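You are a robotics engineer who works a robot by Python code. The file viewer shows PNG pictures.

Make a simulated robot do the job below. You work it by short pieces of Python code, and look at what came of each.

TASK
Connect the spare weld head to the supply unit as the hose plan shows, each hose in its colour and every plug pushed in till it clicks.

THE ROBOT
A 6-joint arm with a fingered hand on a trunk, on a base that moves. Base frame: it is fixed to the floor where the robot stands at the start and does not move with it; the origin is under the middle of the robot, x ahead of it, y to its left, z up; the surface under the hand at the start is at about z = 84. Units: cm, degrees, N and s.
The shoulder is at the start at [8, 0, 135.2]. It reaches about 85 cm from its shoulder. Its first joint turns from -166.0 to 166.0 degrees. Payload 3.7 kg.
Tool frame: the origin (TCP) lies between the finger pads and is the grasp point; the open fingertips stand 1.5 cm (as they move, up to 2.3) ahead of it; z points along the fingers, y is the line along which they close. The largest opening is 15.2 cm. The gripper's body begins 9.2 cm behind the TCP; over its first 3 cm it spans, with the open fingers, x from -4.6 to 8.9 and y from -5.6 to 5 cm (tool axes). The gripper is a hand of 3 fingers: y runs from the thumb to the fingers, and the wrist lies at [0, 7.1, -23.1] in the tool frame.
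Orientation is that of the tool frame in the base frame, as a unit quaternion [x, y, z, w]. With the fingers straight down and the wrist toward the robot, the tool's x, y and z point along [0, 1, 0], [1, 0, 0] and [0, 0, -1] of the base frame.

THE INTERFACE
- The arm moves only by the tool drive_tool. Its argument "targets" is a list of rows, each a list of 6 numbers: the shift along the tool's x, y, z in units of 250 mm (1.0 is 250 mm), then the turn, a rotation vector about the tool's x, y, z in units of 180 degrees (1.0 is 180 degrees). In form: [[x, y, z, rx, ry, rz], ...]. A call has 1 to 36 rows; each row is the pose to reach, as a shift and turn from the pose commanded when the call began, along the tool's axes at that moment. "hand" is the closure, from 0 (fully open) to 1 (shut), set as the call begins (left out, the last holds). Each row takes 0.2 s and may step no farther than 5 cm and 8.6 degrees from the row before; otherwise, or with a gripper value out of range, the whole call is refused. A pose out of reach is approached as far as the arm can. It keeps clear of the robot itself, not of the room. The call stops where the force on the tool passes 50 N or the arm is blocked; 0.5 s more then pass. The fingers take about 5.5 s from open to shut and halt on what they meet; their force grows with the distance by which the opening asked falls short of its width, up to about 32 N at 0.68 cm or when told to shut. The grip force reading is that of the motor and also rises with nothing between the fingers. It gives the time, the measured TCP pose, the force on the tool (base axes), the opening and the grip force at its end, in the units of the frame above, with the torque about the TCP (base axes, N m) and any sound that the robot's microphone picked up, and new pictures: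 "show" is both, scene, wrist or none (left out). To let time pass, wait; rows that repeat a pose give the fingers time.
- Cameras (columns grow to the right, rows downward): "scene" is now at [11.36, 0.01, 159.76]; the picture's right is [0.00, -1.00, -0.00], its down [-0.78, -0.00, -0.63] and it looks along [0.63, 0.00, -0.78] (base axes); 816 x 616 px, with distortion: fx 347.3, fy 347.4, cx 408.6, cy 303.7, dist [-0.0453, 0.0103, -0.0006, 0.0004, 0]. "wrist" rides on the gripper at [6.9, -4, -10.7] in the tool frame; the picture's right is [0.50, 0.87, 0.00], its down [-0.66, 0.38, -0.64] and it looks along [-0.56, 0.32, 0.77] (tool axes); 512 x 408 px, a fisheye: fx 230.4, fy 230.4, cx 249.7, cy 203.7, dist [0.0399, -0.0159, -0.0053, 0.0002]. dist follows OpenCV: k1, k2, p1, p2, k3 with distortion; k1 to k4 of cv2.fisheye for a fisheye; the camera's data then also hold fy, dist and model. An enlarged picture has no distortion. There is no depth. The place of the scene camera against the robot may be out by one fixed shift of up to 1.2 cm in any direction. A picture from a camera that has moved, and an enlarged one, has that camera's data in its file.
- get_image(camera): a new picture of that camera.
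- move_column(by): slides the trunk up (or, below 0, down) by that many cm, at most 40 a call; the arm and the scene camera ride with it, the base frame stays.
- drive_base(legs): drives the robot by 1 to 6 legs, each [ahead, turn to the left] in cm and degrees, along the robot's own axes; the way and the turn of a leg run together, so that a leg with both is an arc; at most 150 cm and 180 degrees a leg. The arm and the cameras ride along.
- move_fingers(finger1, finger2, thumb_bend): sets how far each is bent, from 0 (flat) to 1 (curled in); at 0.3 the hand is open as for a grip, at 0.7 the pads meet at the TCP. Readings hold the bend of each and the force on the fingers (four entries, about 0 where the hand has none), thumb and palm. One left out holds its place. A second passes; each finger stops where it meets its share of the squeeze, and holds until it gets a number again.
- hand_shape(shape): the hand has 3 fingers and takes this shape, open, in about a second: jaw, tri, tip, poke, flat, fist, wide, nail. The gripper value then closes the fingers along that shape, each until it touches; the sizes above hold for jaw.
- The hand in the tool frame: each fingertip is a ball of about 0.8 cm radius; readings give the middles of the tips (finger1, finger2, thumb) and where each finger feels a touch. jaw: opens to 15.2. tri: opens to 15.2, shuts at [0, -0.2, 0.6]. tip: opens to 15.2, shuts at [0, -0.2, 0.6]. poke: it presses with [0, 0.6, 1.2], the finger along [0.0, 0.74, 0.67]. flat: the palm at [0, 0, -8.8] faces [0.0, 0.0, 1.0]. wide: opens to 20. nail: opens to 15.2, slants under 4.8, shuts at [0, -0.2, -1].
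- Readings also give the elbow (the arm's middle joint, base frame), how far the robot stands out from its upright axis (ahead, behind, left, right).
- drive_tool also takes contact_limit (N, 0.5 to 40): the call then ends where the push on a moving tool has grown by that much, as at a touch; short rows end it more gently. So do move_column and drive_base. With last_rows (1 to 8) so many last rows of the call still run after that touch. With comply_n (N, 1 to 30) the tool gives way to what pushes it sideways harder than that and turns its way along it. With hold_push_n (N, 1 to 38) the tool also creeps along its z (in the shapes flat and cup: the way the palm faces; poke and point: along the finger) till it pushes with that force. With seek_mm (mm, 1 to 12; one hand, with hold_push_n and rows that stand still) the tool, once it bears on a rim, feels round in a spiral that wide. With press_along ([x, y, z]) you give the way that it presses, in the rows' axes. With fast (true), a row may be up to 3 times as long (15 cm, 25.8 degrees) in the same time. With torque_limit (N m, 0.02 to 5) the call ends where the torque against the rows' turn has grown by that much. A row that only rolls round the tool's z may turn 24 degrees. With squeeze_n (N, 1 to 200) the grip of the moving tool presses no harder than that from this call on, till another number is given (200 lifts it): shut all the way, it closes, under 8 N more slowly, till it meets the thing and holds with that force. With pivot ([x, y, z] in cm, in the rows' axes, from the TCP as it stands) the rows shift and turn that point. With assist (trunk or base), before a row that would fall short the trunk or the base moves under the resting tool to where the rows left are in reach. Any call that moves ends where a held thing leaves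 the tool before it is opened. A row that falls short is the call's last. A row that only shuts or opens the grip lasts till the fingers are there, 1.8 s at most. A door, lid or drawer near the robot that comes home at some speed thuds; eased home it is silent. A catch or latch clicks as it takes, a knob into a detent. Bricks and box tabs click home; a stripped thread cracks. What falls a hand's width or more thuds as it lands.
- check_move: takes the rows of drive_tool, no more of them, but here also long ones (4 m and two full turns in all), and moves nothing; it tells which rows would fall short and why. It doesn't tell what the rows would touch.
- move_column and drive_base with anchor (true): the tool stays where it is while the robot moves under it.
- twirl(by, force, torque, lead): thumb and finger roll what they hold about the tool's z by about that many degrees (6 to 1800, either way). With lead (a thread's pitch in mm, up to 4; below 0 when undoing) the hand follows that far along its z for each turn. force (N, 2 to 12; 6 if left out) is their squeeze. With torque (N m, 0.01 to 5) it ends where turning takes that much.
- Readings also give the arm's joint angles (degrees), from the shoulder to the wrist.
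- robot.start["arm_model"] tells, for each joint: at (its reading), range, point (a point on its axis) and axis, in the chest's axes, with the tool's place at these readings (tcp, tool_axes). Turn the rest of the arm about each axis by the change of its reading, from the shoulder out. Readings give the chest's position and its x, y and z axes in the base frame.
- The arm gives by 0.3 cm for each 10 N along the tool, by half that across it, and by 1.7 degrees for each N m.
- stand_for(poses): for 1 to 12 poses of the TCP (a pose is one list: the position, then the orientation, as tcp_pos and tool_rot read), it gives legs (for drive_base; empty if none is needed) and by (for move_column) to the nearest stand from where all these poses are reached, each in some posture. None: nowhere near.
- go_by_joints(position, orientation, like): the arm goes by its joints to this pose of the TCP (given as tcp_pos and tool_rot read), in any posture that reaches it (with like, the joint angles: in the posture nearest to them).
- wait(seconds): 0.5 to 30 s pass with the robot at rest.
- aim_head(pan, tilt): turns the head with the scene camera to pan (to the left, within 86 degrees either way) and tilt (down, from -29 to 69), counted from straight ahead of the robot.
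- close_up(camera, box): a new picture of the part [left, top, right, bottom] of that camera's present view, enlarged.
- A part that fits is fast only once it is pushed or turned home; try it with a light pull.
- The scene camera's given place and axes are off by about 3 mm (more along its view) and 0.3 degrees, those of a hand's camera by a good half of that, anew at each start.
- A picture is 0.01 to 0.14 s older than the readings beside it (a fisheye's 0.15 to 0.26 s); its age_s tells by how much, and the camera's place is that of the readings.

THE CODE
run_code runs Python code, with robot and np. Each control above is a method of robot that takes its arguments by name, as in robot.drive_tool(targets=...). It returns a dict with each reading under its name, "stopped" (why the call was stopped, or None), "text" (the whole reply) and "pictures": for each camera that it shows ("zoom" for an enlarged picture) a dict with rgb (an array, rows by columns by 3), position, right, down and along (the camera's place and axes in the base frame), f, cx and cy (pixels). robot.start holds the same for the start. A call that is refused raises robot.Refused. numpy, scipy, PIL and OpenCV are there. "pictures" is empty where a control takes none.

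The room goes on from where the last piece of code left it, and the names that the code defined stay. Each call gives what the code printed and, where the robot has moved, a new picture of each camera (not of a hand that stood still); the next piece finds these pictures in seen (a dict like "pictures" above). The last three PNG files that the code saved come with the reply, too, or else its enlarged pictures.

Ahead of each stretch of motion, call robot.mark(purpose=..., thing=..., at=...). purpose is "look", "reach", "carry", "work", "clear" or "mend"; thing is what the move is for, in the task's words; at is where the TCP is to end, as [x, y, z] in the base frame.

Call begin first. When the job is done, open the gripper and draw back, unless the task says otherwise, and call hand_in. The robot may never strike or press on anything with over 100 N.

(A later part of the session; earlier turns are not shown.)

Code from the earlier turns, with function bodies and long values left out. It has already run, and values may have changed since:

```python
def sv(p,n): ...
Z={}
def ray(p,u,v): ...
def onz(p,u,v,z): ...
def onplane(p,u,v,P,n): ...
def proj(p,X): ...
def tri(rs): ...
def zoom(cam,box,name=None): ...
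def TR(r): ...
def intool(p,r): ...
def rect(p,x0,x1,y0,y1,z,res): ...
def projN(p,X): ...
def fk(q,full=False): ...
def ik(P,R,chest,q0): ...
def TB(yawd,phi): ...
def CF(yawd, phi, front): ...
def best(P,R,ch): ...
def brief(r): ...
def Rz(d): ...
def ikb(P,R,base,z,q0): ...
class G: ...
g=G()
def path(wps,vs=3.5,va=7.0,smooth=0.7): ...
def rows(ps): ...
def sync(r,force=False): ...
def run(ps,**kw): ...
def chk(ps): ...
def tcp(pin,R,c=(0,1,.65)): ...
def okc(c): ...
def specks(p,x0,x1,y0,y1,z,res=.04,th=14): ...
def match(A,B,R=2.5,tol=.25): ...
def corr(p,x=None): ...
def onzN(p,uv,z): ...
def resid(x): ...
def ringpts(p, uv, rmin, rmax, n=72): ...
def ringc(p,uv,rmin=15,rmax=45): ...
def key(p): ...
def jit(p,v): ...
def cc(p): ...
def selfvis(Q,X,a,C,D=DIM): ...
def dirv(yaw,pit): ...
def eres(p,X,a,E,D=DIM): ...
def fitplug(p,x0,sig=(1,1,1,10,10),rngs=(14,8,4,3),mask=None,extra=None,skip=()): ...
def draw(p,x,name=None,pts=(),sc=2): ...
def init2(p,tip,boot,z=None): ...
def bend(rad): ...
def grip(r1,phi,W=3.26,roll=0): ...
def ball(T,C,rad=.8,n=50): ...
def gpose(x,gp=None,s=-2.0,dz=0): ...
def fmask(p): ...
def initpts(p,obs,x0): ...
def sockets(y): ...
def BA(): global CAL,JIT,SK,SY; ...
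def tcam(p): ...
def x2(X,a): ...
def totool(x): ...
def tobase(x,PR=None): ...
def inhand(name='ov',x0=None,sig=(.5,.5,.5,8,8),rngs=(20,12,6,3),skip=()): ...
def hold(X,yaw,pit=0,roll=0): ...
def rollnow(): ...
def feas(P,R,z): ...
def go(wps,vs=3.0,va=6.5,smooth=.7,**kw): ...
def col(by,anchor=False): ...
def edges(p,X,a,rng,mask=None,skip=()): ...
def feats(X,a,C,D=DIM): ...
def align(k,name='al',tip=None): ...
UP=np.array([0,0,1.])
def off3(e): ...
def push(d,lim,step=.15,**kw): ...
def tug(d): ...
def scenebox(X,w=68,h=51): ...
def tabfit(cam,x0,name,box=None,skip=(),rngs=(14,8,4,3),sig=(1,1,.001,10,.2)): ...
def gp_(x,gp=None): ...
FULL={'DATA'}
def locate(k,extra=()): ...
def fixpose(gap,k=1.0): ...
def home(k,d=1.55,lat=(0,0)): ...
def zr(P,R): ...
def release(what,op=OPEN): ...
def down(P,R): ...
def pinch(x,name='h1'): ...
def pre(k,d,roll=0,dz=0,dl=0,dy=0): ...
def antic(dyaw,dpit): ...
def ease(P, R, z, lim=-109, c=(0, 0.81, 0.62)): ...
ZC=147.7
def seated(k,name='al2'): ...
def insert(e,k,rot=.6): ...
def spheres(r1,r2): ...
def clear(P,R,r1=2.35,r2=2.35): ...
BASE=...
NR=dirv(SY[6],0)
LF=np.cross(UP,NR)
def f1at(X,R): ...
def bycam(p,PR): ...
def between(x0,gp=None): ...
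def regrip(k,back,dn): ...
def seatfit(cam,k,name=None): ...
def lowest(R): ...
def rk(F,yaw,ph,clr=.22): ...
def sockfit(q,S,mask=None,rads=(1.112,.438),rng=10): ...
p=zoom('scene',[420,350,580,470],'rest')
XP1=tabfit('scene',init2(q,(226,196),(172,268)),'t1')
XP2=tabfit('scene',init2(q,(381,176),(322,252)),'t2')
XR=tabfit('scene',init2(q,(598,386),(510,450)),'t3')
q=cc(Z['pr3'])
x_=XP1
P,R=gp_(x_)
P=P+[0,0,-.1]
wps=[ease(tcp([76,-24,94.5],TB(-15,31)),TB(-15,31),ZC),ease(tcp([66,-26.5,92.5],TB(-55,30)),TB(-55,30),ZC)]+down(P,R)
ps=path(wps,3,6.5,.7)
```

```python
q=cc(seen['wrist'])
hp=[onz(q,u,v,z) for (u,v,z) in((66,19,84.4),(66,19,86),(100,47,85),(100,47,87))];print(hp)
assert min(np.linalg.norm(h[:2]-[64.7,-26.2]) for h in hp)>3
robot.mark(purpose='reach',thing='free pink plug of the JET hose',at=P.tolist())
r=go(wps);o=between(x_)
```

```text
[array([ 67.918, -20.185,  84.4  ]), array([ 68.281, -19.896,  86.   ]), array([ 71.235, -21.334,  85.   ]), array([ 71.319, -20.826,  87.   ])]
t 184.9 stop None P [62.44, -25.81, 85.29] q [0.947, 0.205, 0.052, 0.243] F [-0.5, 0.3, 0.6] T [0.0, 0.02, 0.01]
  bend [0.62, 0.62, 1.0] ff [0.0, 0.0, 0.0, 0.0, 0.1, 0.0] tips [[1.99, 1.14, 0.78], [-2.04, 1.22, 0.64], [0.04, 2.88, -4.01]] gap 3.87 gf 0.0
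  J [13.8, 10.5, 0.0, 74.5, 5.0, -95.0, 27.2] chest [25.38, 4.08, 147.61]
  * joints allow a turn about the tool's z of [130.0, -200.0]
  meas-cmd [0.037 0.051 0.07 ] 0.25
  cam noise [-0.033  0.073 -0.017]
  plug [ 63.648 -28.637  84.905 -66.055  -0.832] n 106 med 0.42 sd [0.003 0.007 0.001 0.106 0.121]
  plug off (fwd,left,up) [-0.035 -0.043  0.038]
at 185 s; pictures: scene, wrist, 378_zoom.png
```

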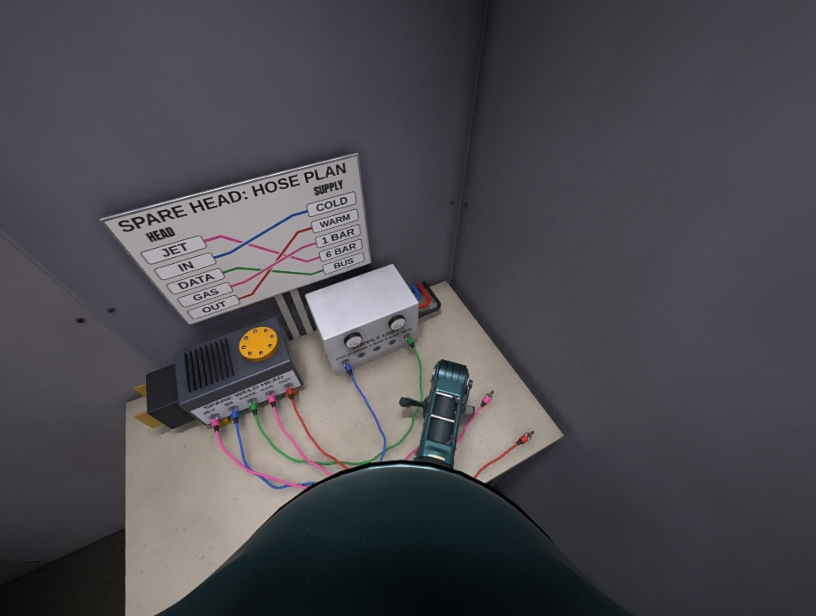

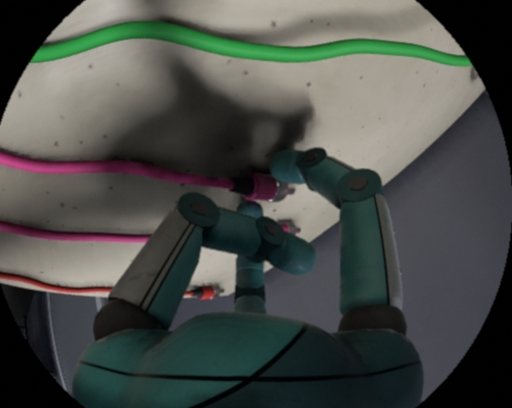

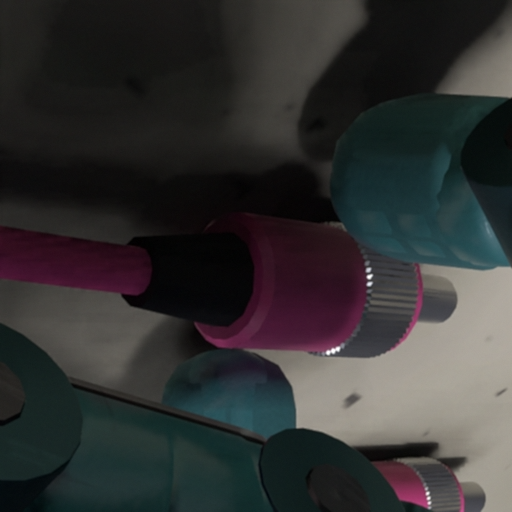

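```python
pinch(x_)
```

```text
t 185.7 stop None P [62.31, -25.86, 85.47] q [0.946, 0.205, 0.053, 0.243] F [-0.6, 0.7, 3.9] T [-0.03, -0.01, -0.01]
  bend [0.65, 0.65, 1.0] ff [11.2, 10.6, 0.1, 0.1, 0.1, 0.0] tips [[1.45, 0.87, 0.9], [-1.46, 0.9, 0.86], [0.04, 2.88, -4.01]] gap 3.97 gf 11.3
  J [13.8, 10.4, 0.0, 74.9, 4.9, -95.2, 27.2] chest [25.37, 4.09, 147.6]
  * mean force [-0.12, -0.02, 1.66]
  * touch [[0.93, 0.8, 0.86], [-0.87, 0.79, 0.85], None]
  meas-cmd [-0.093  0.001  0.25 ] 0.21
  plug [-0.051  2.476  2.023 89.91  29.191] n 76 med 0.37 sd [0.008 0.009 0.013 0.179 0.138]
   tips [-1.948 -1.945] mid [-1.947  0.049  0.222] touch [array([-2.029,  0.984,  0.199]), array([-2.045, -0.816,  0.201])]
   base [ 63.566 -28.744  84.891 -65.458  -0.371]
at 186 s; pictures: scene, wrist, h1.png
```

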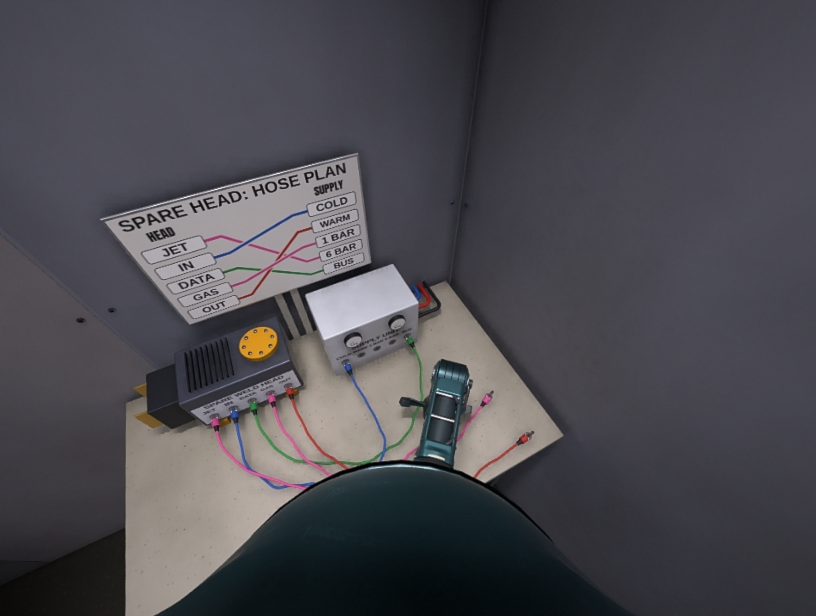

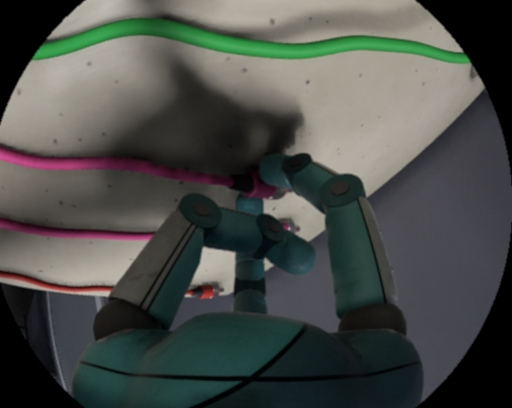

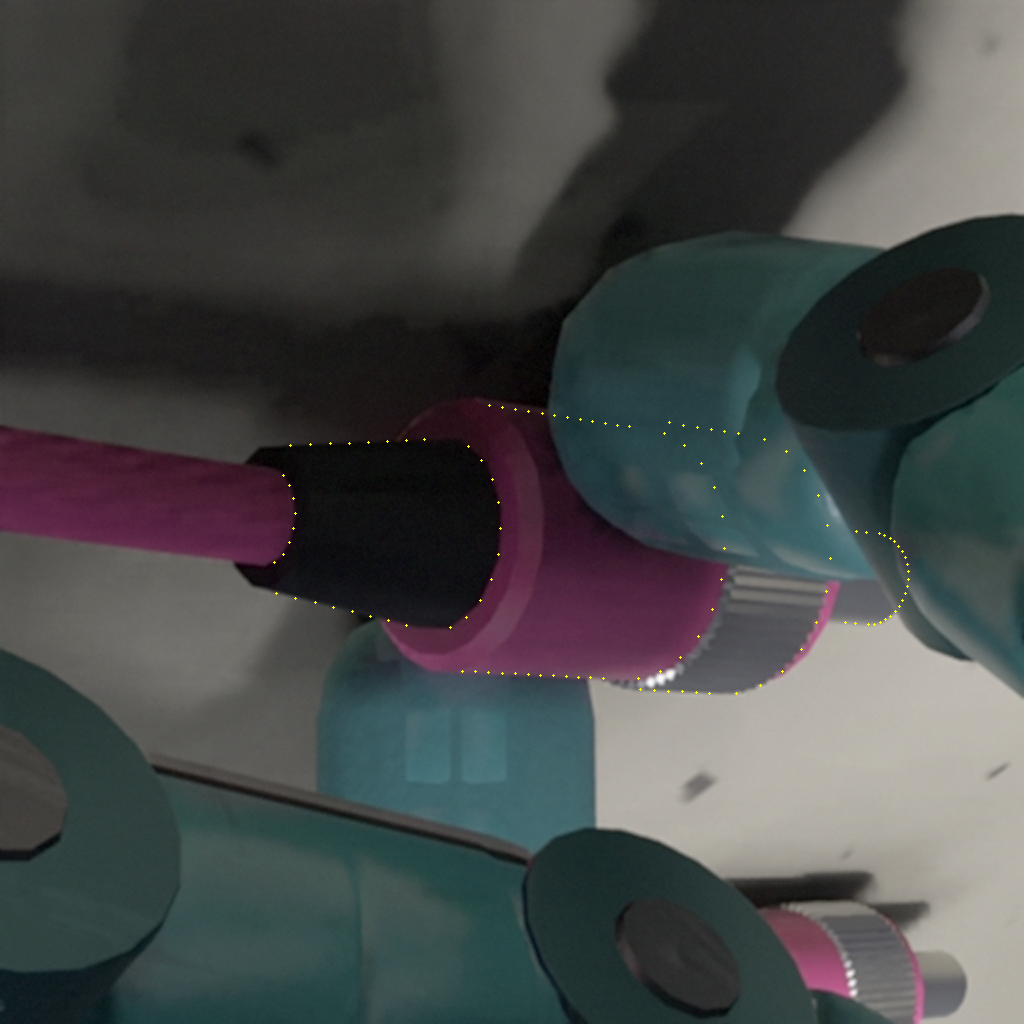

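```python
antic(2,-2.5);k='B6'
wps=[(g.P+[0,0,3],g.R,1.5),ease(*hold([67.5,-23.5,91],-42),ZC),ease(*hold([74,-18.6,91],-12,0,-2),ZC),ease(*pre(k,3.2,-3,.3,.3),ZC,-112),pre(k,1.0,-3)+(1.0,),pre(k,.5,-3)+(.2,)]
ps=path(wps,3,6.5,.7);cl=min(clear(*p_).min() for p_ in ps);print(len(ps),cl);assert cl>.5
robot.mark(purpose='carry',thing='pink plug of the JET hose to 6 BAR',at=wps[-1][0].tolist())
r=go(wps)
inhand(None,skip=('ak',));locate(k,('B1','WARM'));e=align(k,'al1')
```

```text
lean 4
  lean 2
20 2.3
t 190.2 stop None P [79.24, -18.3, 90.67] q [0.663, 0.712, 0.145, 0.18] F [0.1, 0.7, -0.9] T [0.0, 0.02, -0.02]
  bend [0.64, 0.65, 1.0] ff [10.4, 10.2, 0.1, 0.0, 0.0, 0.1] tips [[1.45, 0.87, 0.9], [-1.37, 0.82, 0.98], [0.05, 2.96, -3.98]] gap 4.04 gf 10.2
  J [-2.1, 30.4, 0.0, 55.1, -9.1, -96.2, -25.6] chest [25.47, 4.07, 147.6]
  * touch [[0.88, 0.76, 0.9], [-0.85, 0.83, 0.85], None]
  * joints allow a turn about the tool's z of [200.0, -130.0]
  meas-cmd [-0.099  0.088  0.03 ] 0.49
  plug [-0.129  2.511  2.03  94.118 26.341] n 78 med 0.3 sd [0.008 0.008 0.014 0.153 0.123]
   tips [-2.07  -1.898] mid [-1.984  0.049  0.234] touch [array([-2.132,  0.881,  0.206]), array([-1.98 , -0.84 ,  0.337])]
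   base [ 82.398 -18.296  89.983  -0.459   0.33 ]
  sock [0.054 0.125] 46 0.18
  sock [0.029 0.09 ] 130 0.3
  sock [0.013 0.065] 130 0.31
  jit [-0.048 -0.018 -0.055  0.06   0.013 -0.039] res [0.023 0.003 0.017]
  tip px [432.604 300.281] tool by cam - reading [0.094 0.036 0.028] - cmd [-0.005  0.124  0.058]
  sock [0.004 0.031] 47 0.19
  socket - tip (gap, left, up) [ 0.49  -0.048  0.067] yaw err -2.36 pitch 0.34
at 191 s; pictures: scene, wrist, al1.png
```

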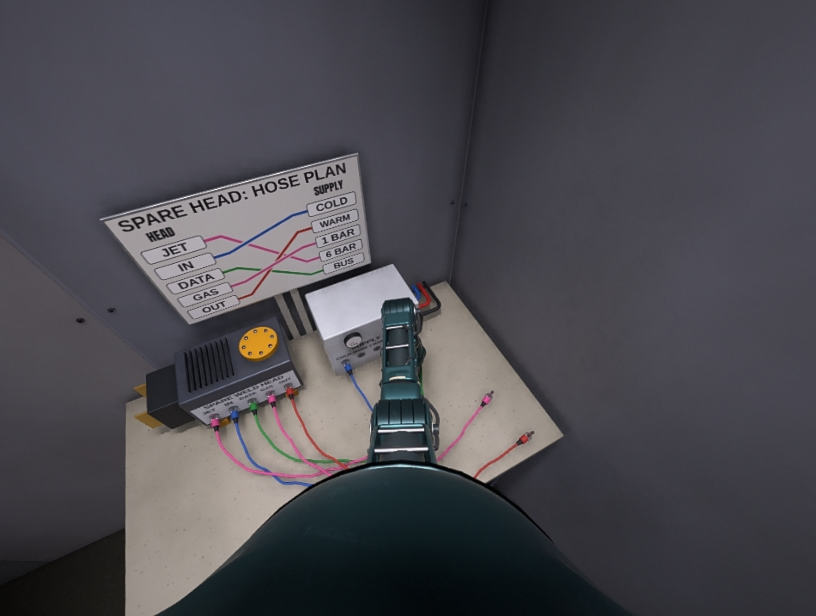

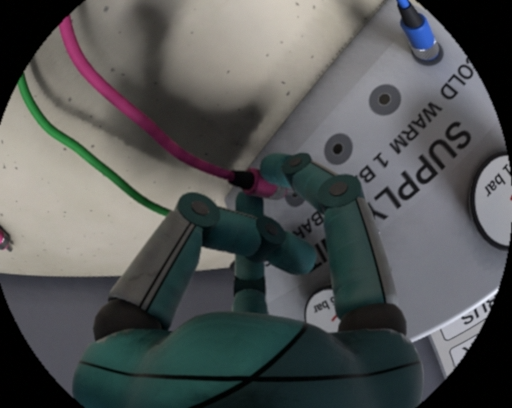

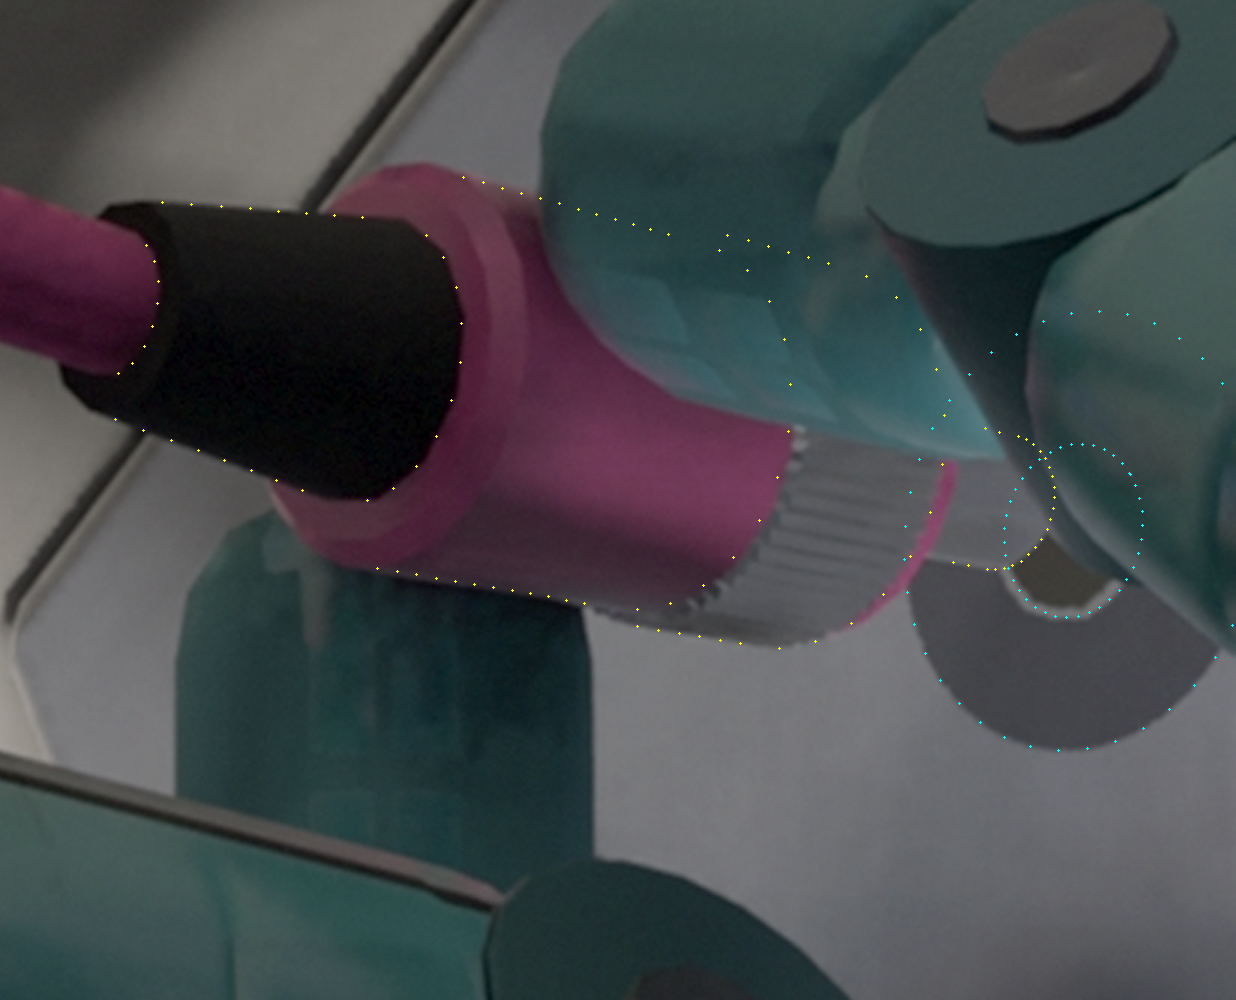

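```python
def home(k,d=1.55,lat=(0,0)):
    r=push(d*NR+lat[0]*LF+lat[1]*UP,20,step=.22)
    if 'snap' not in str(r.get('heard')): print('NO SNAP');return False
    r=tug(.72-r['wrist_force'][0]*.052);FULL.add(k);return True
robot.mark(purpose='work',thing='pink plug of the JET hose into 6 BAR',at=[float(v) for v in g.P+1.85*NR])
insert([.49,-.035,.095],'B6')
```

```text
t 193.3 stop None P [80.26, -18.44, 90.66] q [0.652, 0.723, 0.147, 0.175] F [-4.7, -0.2, 0.1] T [0.02, 0.02, 0.0]
  bend [0.64, 0.65, 1.0] ff [11.7, 12.1, 0.0, 0.0, 0.1, 0.0] tips [[1.45, 0.87, 0.9], [-1.37, 0.82, 0.98], [-0.05, 2.89, -4.02]] gap 4.02 gf 11.6
  J [-2.3, 33.5, 0.0, 49.8, -9.4, -93.9, -26.8] chest [25.24, 4.1, 147.53]
  * touch [[0.91, 0.81, 0.89], [-0.83, 0.85, 0.9], None]
  * joints allow a turn about the tool's z of [200.0, -130.0]
  meas-cmd [-0.374  0.051 -0.091] 0.38
  depth 0.52
  plug [-0.173  2.454  2.036 95.866 27.098] n 61 med 0.26 sd [0.01  0.013 0.016 0.29  0.267]
   tips [-2.068 -1.819] mid [-1.944  0.047  0.236] touch [array([-2.077,  0.909,  0.225]), array([-1.878, -0.817,  0.315])]
   base [ 83.368 -18.382  89.929  -0.18   -0.69 ]
  tip px [425.598 301.247] tool by cam - reading [ 0.059 -0.073  0.084] - cmd [-0.315 -0.022 -0.007]
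  sock [-0.148 -0.052] 45 0.28
  socket - tip (gap, left, up) [-0.439  0.026  0.006] yaw err -2.16 pitch -0.7
  pin depth by picture 0.37
t 195.4 stop None P [81.29, -18.58, 90.68] q [0.653, 0.723, 0.144, 0.172] F [-13.3, 0.2, 1.1] T [-0.01, 0.03, 0.0]
  bend [0.64, 0.66, 1.0] ff [14.3, 15.3, 0.1, 0.1, 0.0, 0.0] tips [[1.45, 0.87, 0.9], [-1.24, 0.75, 0.74], [-0.05, 2.89, -4.02]] gap 4.0 gf 14.5
  J [-3.0, 37.6, 0.0, 41.6, -9.5, -90.7, -25.5] chest [25.08, 3.94, 147.48]
  * touch [[0.88, 0.75, 0.88], [-0.76, 0.76, 0.83], None]
  * joints allow a turn about the tool's z of [200.0, -130.0]
  * heard snap
  meas-cmd [-0.943 -0.143 -0.071] 0.77
  went 1.6 of 1.6
t 196.9 stop None P [81.06, -18.48, 90.75] q [0.651, 0.723, 0.148, 0.178] F [3.9, -1.0, -1.1] T [0.0, 0.0, 0.0]
  bend [0.64, 0.65, 1.0] ff [8.5, 9.3, 0.0, 0.0, 0.0, 0.0] tips [[1.49, 0.82, 0.9], [-1.35, 0.83, 0.92], [-0.05, 2.89, -4.02]] gap 4.03 gf 9.0
  J [-2.6, 34.5, 0.0, 48.0, -9.4, -92.7, -26.3] chest [25.54, 4.1, 147.56]
  * mean force [3.99, -1.28, -0.64]
  * touch [[0.93, 0.92, 1.02], [-0.88, 0.82, 0.91], None]
  * joints allow a turn about the tool's z of [200.0, -130.0]
  meas-cmd [ 0.238  0.005 -0.001] 0.21
  plug [-0.126  2.496  2.034 94.981 27.085] n 62 med 0.29 sd [0.01  0.012 0.015 0.279 0.259]
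   tips [-2.128 -1.89 ] mid [-2.009  0.05   0.235] touch [array([-1.941,  0.915,  0.146]), array([-1.94 , -0.897,  0.27 ])]
   base [ 84.204 -18.37   90.055   0.659  -0.354]
  tip px [430.582 299.627] tool by cam - reading [ 0.154  0.052 -0.003] - cmd [ 0.392  0.056 -0.004]
  sock [-0.014  0.002] 33 0.0
  socket - tip (gap, left, up) [-1.376  0.036  0.006] yaw err -1.31 pitch -0.26
  pin depth by picture 1.3
at 197 s; pictures: scene, wrist, al2.png
```

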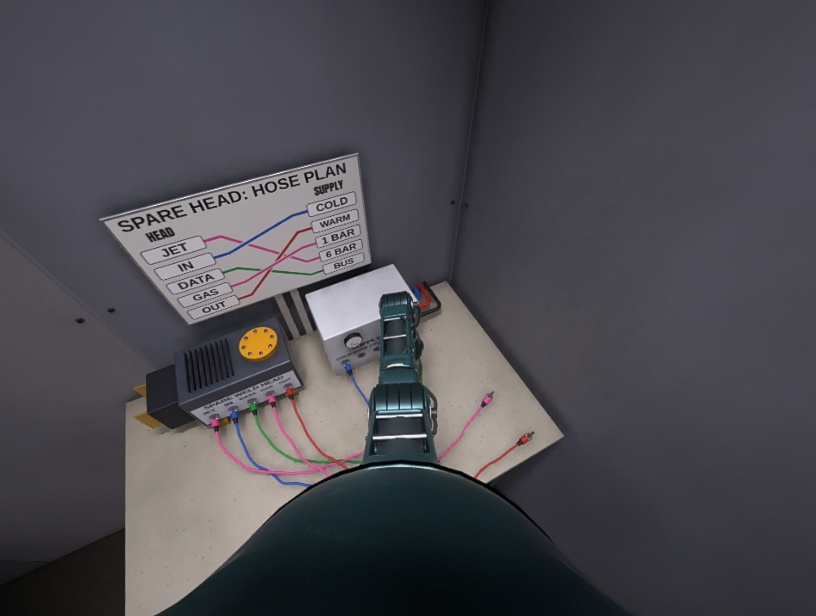

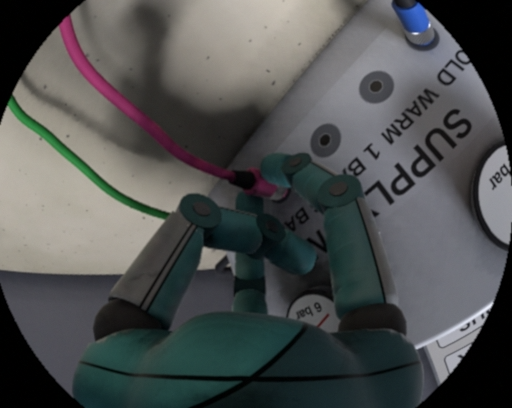

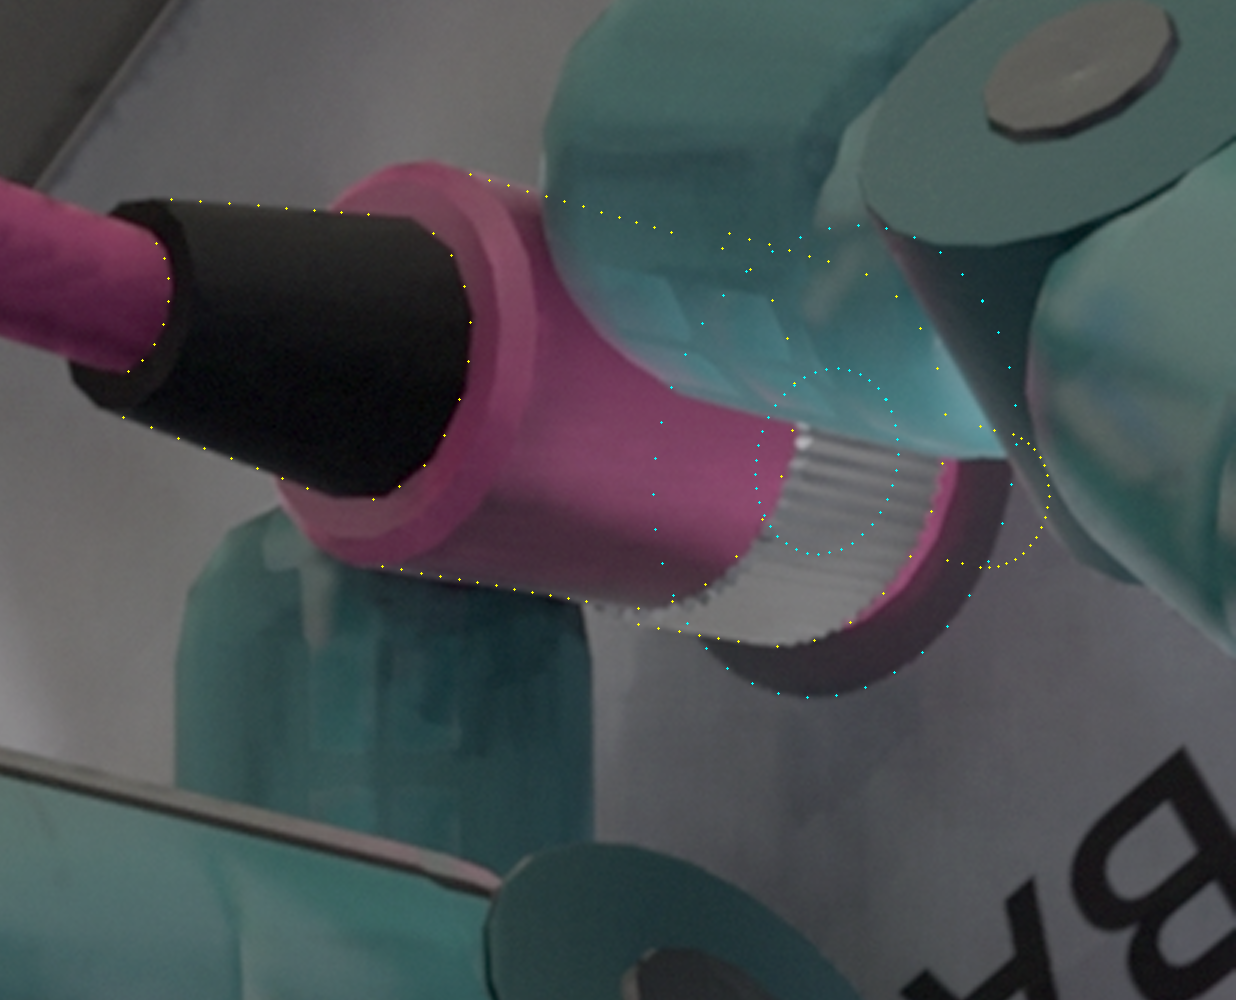

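```python
x_=tabfit('scene',XP2,'t1');P,R=gp_(x_);P=P+[0,0,-.1]
wps=[(g.P+[-.5,.1,2.9],g.R,1.5),ease(tcp([76,-21,94.3],TB(-12,31)),TB(-12,31),ZC),ease(tcp([64,-32.5,92],TB(-55,30)),TB(-55,30),ZC)]+down(P,R)
ps=path(wps,3,6.5,.7);cl=min(clear(*p_).min() for p_ in ps);c=robot.check_move(targets=rows(ps));print(len(ps),cl,c['text']);assert cl>.5 and okc(c)
release('pink plug in 6 BAR')
robot.mark(purpose='reach',thing='free pink plug of the GAS hose',at=P.tolist())
r=go(wps);o=between(x_)
if abs(o[1])<.2 and abs(o[0])<.35: pinch(x_)
```

```text
plug [ 61.337 -36.555  84.897 -65.536  -0.036] n 115 med 0.04 sd [0.005 0.005 0.001 0.117 0.167]
20 0.9 every row is in reach
fingertips at the last pose, as now bent (base frame): [[61.8, -34.1, 84.8], [59.2, -35.2, 84.8], [60.2, -34.2, 90.1]]
t 198.2 stop None P [80.72, -18.52, 90.81] q [0.651, 0.723, 0.147, 0.177] F [-0.2, -0.5, -0.5] T [0.01, 0.01, -0.02]
  bend [0.62, 0.62, 1.0] ff [0.0, 0.0, 0.0, 0.1, 0.0, 0.0] tips [[1.98, 1.18, 0.64], [-1.97, 1.25, 0.76], [-0.05, 2.89, -4.02]] gap 3.84 gf 0.1
  J [-2.5, 34.2, 0.0, 48.4, -9.4, -93.2, -26.6] chest [25.36, 4.19, 147.53]
  * mean force [1.23, -0.29, -0.31]
  meas-cmd [-0.102 -0.035  0.059] 0.15
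t 202.7 stop None P [59.88, -33.68, 85.14] q [0.946, 0.206, 0.053, 0.244] F [-0.1, -0.1, -0.7] T [-0.01, 0.01, -0.03]
  bend [0.62, 0.62, 1.0] ff [0.0, 0.0, 0.0, 0.1, 0.1, 0.0] tips [[1.98, 1.18, 0.64], [-2.03, 1.18, 0.57], [-0.05, 2.96, -3.96]] gap 3.86 gf 0.0
  J [25.1, 17.7, 0.0, 63.7, 2.9, -92.1, 15.5] chest [25.4, 4.18, 147.53]
  * joints allow a turn about the tool's z of [140.0, -190.0]
  meas-cmd [-0.169  0.045 -0.08 ] 0.13
  cam noise [0.18  0.131 0.08 ]
  plug [ 61.149 -36.48   84.857 -66.303  -0.87 ] n 105 med 0.43 sd [0.003 0.007 0.001 0.104 0.116]
  plug off (fwd,left,up) [-0.035  0.036  0.139]
t 203.5 stop None P [59.97, -33.74, 85.48] q [0.946, 0.206, 0.054, 0.246] F [-0.2, 1.5, 6.2] T [-0.04, -0.05, 0.03]
  bend [0.65, 0.65, 0.99] ff [12.3, 11.3, 0.0, 0.0, 0.0, 0.0] tips [[1.38, 0.86, 0.88], [-1.4, 0.77, 0.9], [-0.05, 2.96, -3.96]] gap 4.0 gf 11.8
  J [25.1, 17.6, 0.0, 64.4, 2.9, -92.4, 15.5] chest [25.36, 4.08, 147.49]
  * mean force [-0.1, 0.47, 2.57]
  * touch [[1.01, 0.67, 1.15], [-0.84, 0.78, 1.06], None]
  meas-cmd [-0.079 -0.015  0.26 ] 0.21
  plug [-0.068  2.507  2.079 90.306 29.561] n 76 med 0.46 sd [0.009 0.009 0.014 0.214 0.152]
   tips [-2.031 -2.087] mid [-2.059  0.049  0.199] touch [array([-2.061,  1.068, -0.101]), array([-2.002, -0.781,  0.037])]
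   base [ 61.241 -36.68   84.886 -65.684  -0.399]
at 204 s; pictures: scene, wrist, t1.png, h1.png
```

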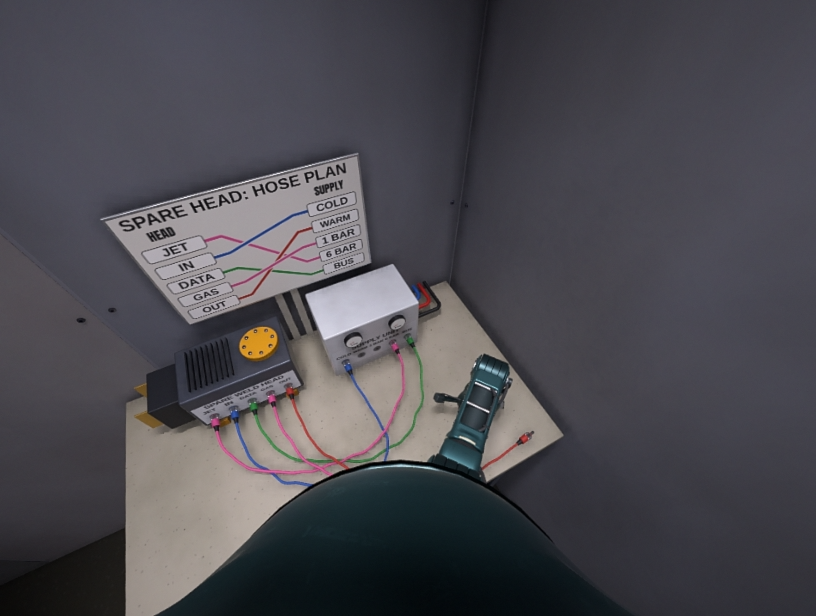

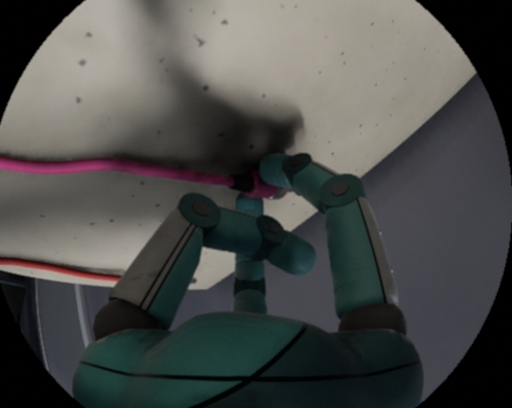

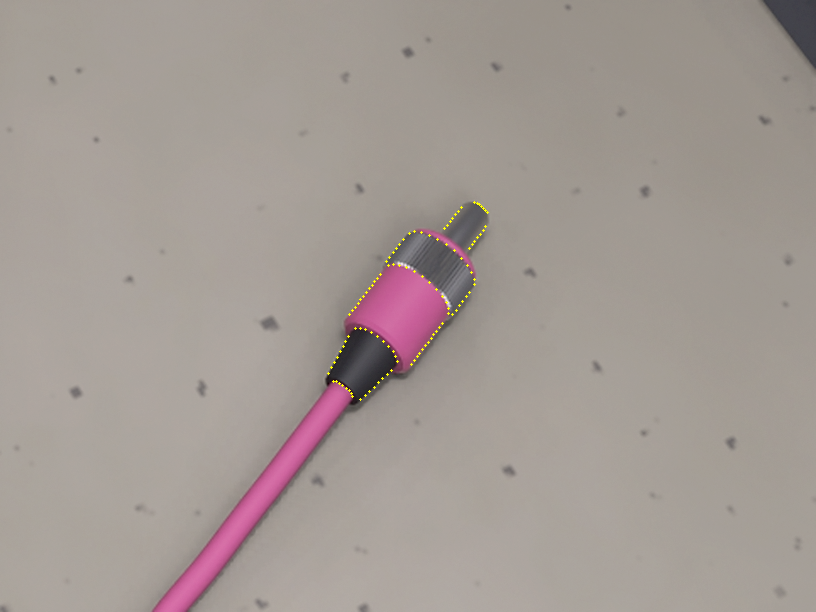

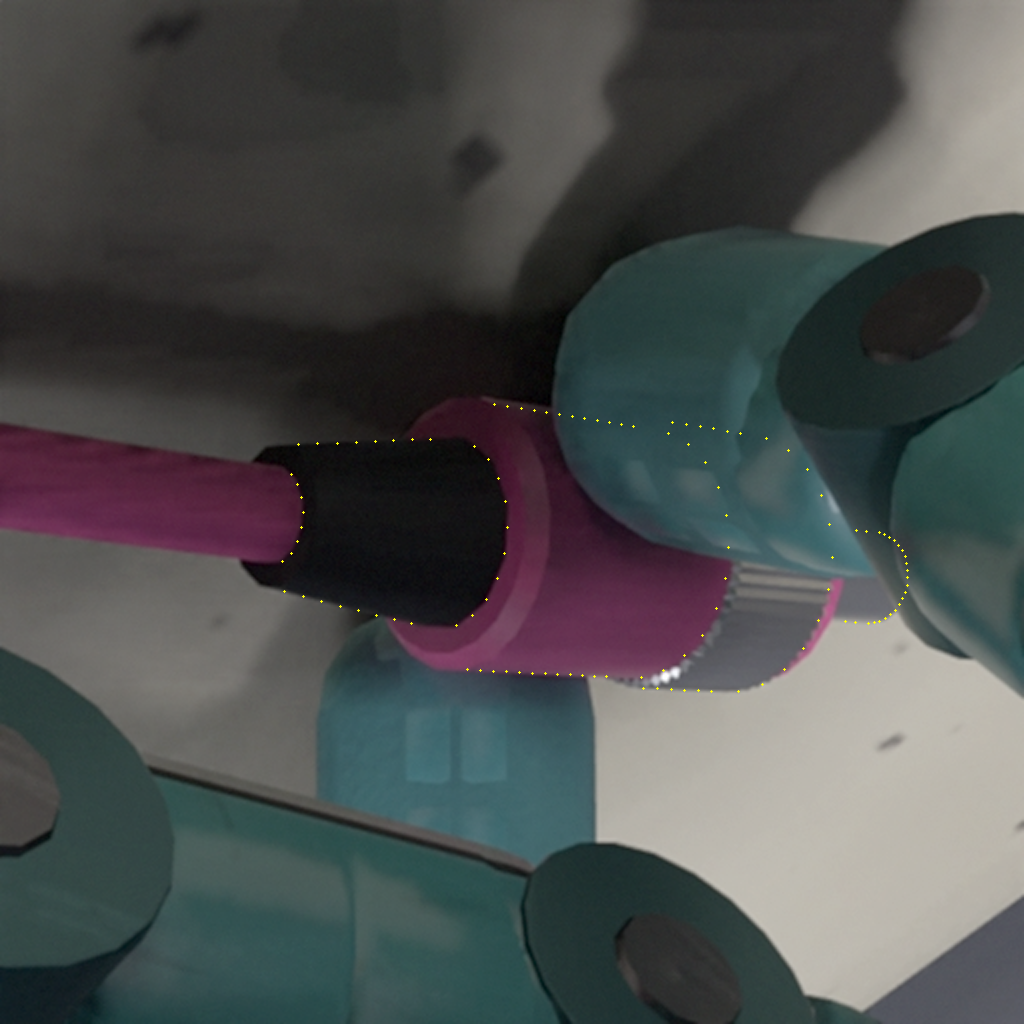

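```python
antic(3.8,-2.8);k='B1'
wps=[(g.P+[0,0,3],g.R,1.5),ease(*hold([65,-28,91],-47),ZC),ease(*hold([72.5,-15.5,91.5],-13,0,-2),ZC),ease(*pre(k,3.2,-3,.3,.3),ZC,-112),pre(k,1.0,-3)+(1.0,),pre(k,.5,-3)+(.2,)]
ps=path(wps,3,6.5,.7);cl=min(clear(*p_).min() for p_ in ps);print(len(ps),cl);assert cl>.5
robot.mark(purpose='carry',thing='pink plug of the GAS hose to 1 BAR',at=wps[-1][0].tolist())
r=go(wps)
inhand(None,skip=('ak',));locate(k,('WARM',));e=align(k,'al1')
```

```text
lean 4
  lean 4
20 2.3
t 208.0 stop None P [79.09, -13.68, 90.56] q [0.647, 0.726, 0.144, 0.183] F [-0.4, 0.6, -0.5] T [0.03, -0.01, 0.0]
  bend [0.64, 0.65, 1.0] ff [9.9, 9.8, 0.0, 0.0, 0.0, 0.0] tips [[1.39, 0.88, 0.92], [-1.32, 0.81, 0.91], [-0.02, 2.82, -3.96]] gap 4.07 gf 9.4
  J [-7.6, 26.0, 0.0, 62.6, -9.4, -99.4, -22.7] chest [25.43, 4.1, 147.66]
  * touch [[0.85, 0.81, 0.9], [-0.82, 0.8, 0.91], None]
  * joints allow a turn about the tool's z of [190.0, -140.0]
  meas-cmd [-0.04   0.145 -0.102] 0.31
  plug [-0.088  2.538  2.111 92.524 26.777] n 67 med 0.23 sd [0.009 0.009 0.014 0.194 0.153]
   tips [-2.074 -2.034] mid [-2.054  0.048  0.303] touch [array([-2.124,  0.861,  0.285]), array([-2.063, -0.808,  0.305])]
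   base [ 82.304 -13.518  89.817   3.246  -0.046]
  sock [ 0.01  -0.077] 52 0.2
  sock [-0.032 -0.088] 130 0.53
  jit [-0.065  0.032  0.117  0.003 -0.008 -0.007] res [0.01  0.011]
  tip px [436.074 293.848] tool by cam - reading [ 0.017 -0.107  0.049] - cmd [-0.022  0.039 -0.054]
  sock [0.006 0.008] 52 0.22
  socket - tip (gap, left, up) [ 0.503 -0.17   0.203] yaw err 1.26 pitch -0.11
at 208 s; pictures: scene, wrist, al1.png
```

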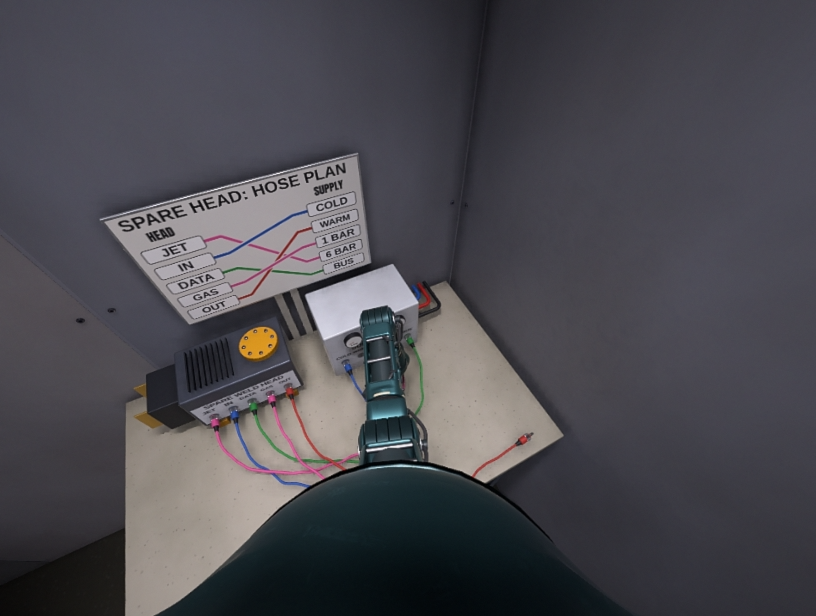

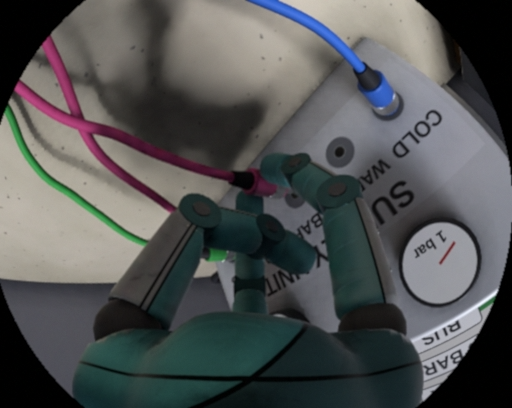

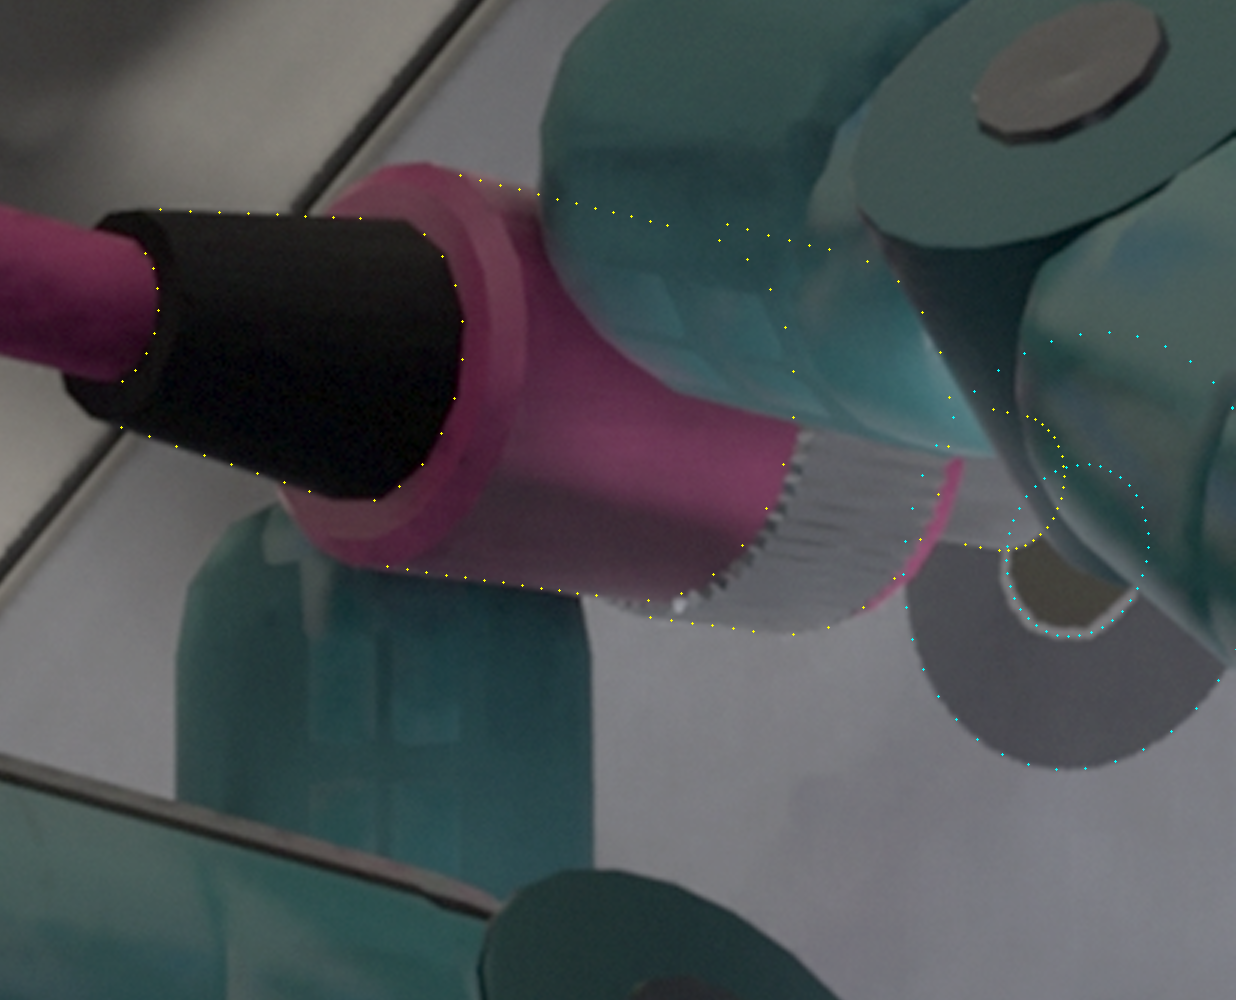

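```python
robot.mark(purpose='work',thing='pink plug of the GAS hose into 1 BAR',at=[float(v) for v in g.P+1.85*NR-.15*LF+.22*UP])
insert([.50,-.145,.22],'B1')
```

```text
t 210.4 stop stopped in row 8: the force on the tool changed by as much as was asked; the commanded pose now lies on the row's line, as far along as the tool got P [79.82, -13.95, 90.85] q [0.652, 0.723, 0.14, 0.181] F [0.1, 0.2, -0.6] T [-0.01, 0.02, 0.0]
  bend [0.64, 0.65, 1.0] ff [9.9, 10.3, 0.1, 0.0, 0.0, 0.0] tips [[1.55, 0.95, 1.02], [-1.32, 0.81, 0.91], [-0.05, 3.07, -4.03]] gap 4.1 gf 10.4
  J [-7.9, 28.0, 0.0, 59.8, -9.3, -99.1, -21.7] chest [25.44, 4.09, 147.66]
  * touch [[0.82, 0.77, 1.01], [-0.75, 0.81, 0.92], None]
  * joints allow a turn about the tool's z of [190.0, -140.0]
  * stopped in row 8 the force on the tool changed by as much as was asked; the commanded pose now lies on the row's line, as far along as the tool got
  meas-cmd [-0.61  -0.084 -0.027] 0.58
  (resynced)
  depth 0.22
  plug [-0.073  2.472  2.015 94.917 26.85 ] n 56 med 0.29 sd [0.012 0.015 0.018 0.394 0.306]
   tips [-1.926 -1.881] mid [-1.904  0.051  0.213] touch [array([-2.035,  0.744,  0.097]), array([-1.92 , -0.817,  0.256])]
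   base [ 82.926 -13.816  90.135   0.421  -0.495]
  tip px [431.848 297.352] tool by cam - reading [0.093 0.05  0.027] - cmd [ 0.061 -0.014 -0.   ]
  sock [-0.068  0.077] 43 0.3
  socket - tip (gap, left, up) [-0.191 -0.015 -0.023] yaw err -1.56 pitch -0.46
  pin depth by picture 0.18
NOT IN
at 210 s; pictures: scene, wrist, al2.png
```

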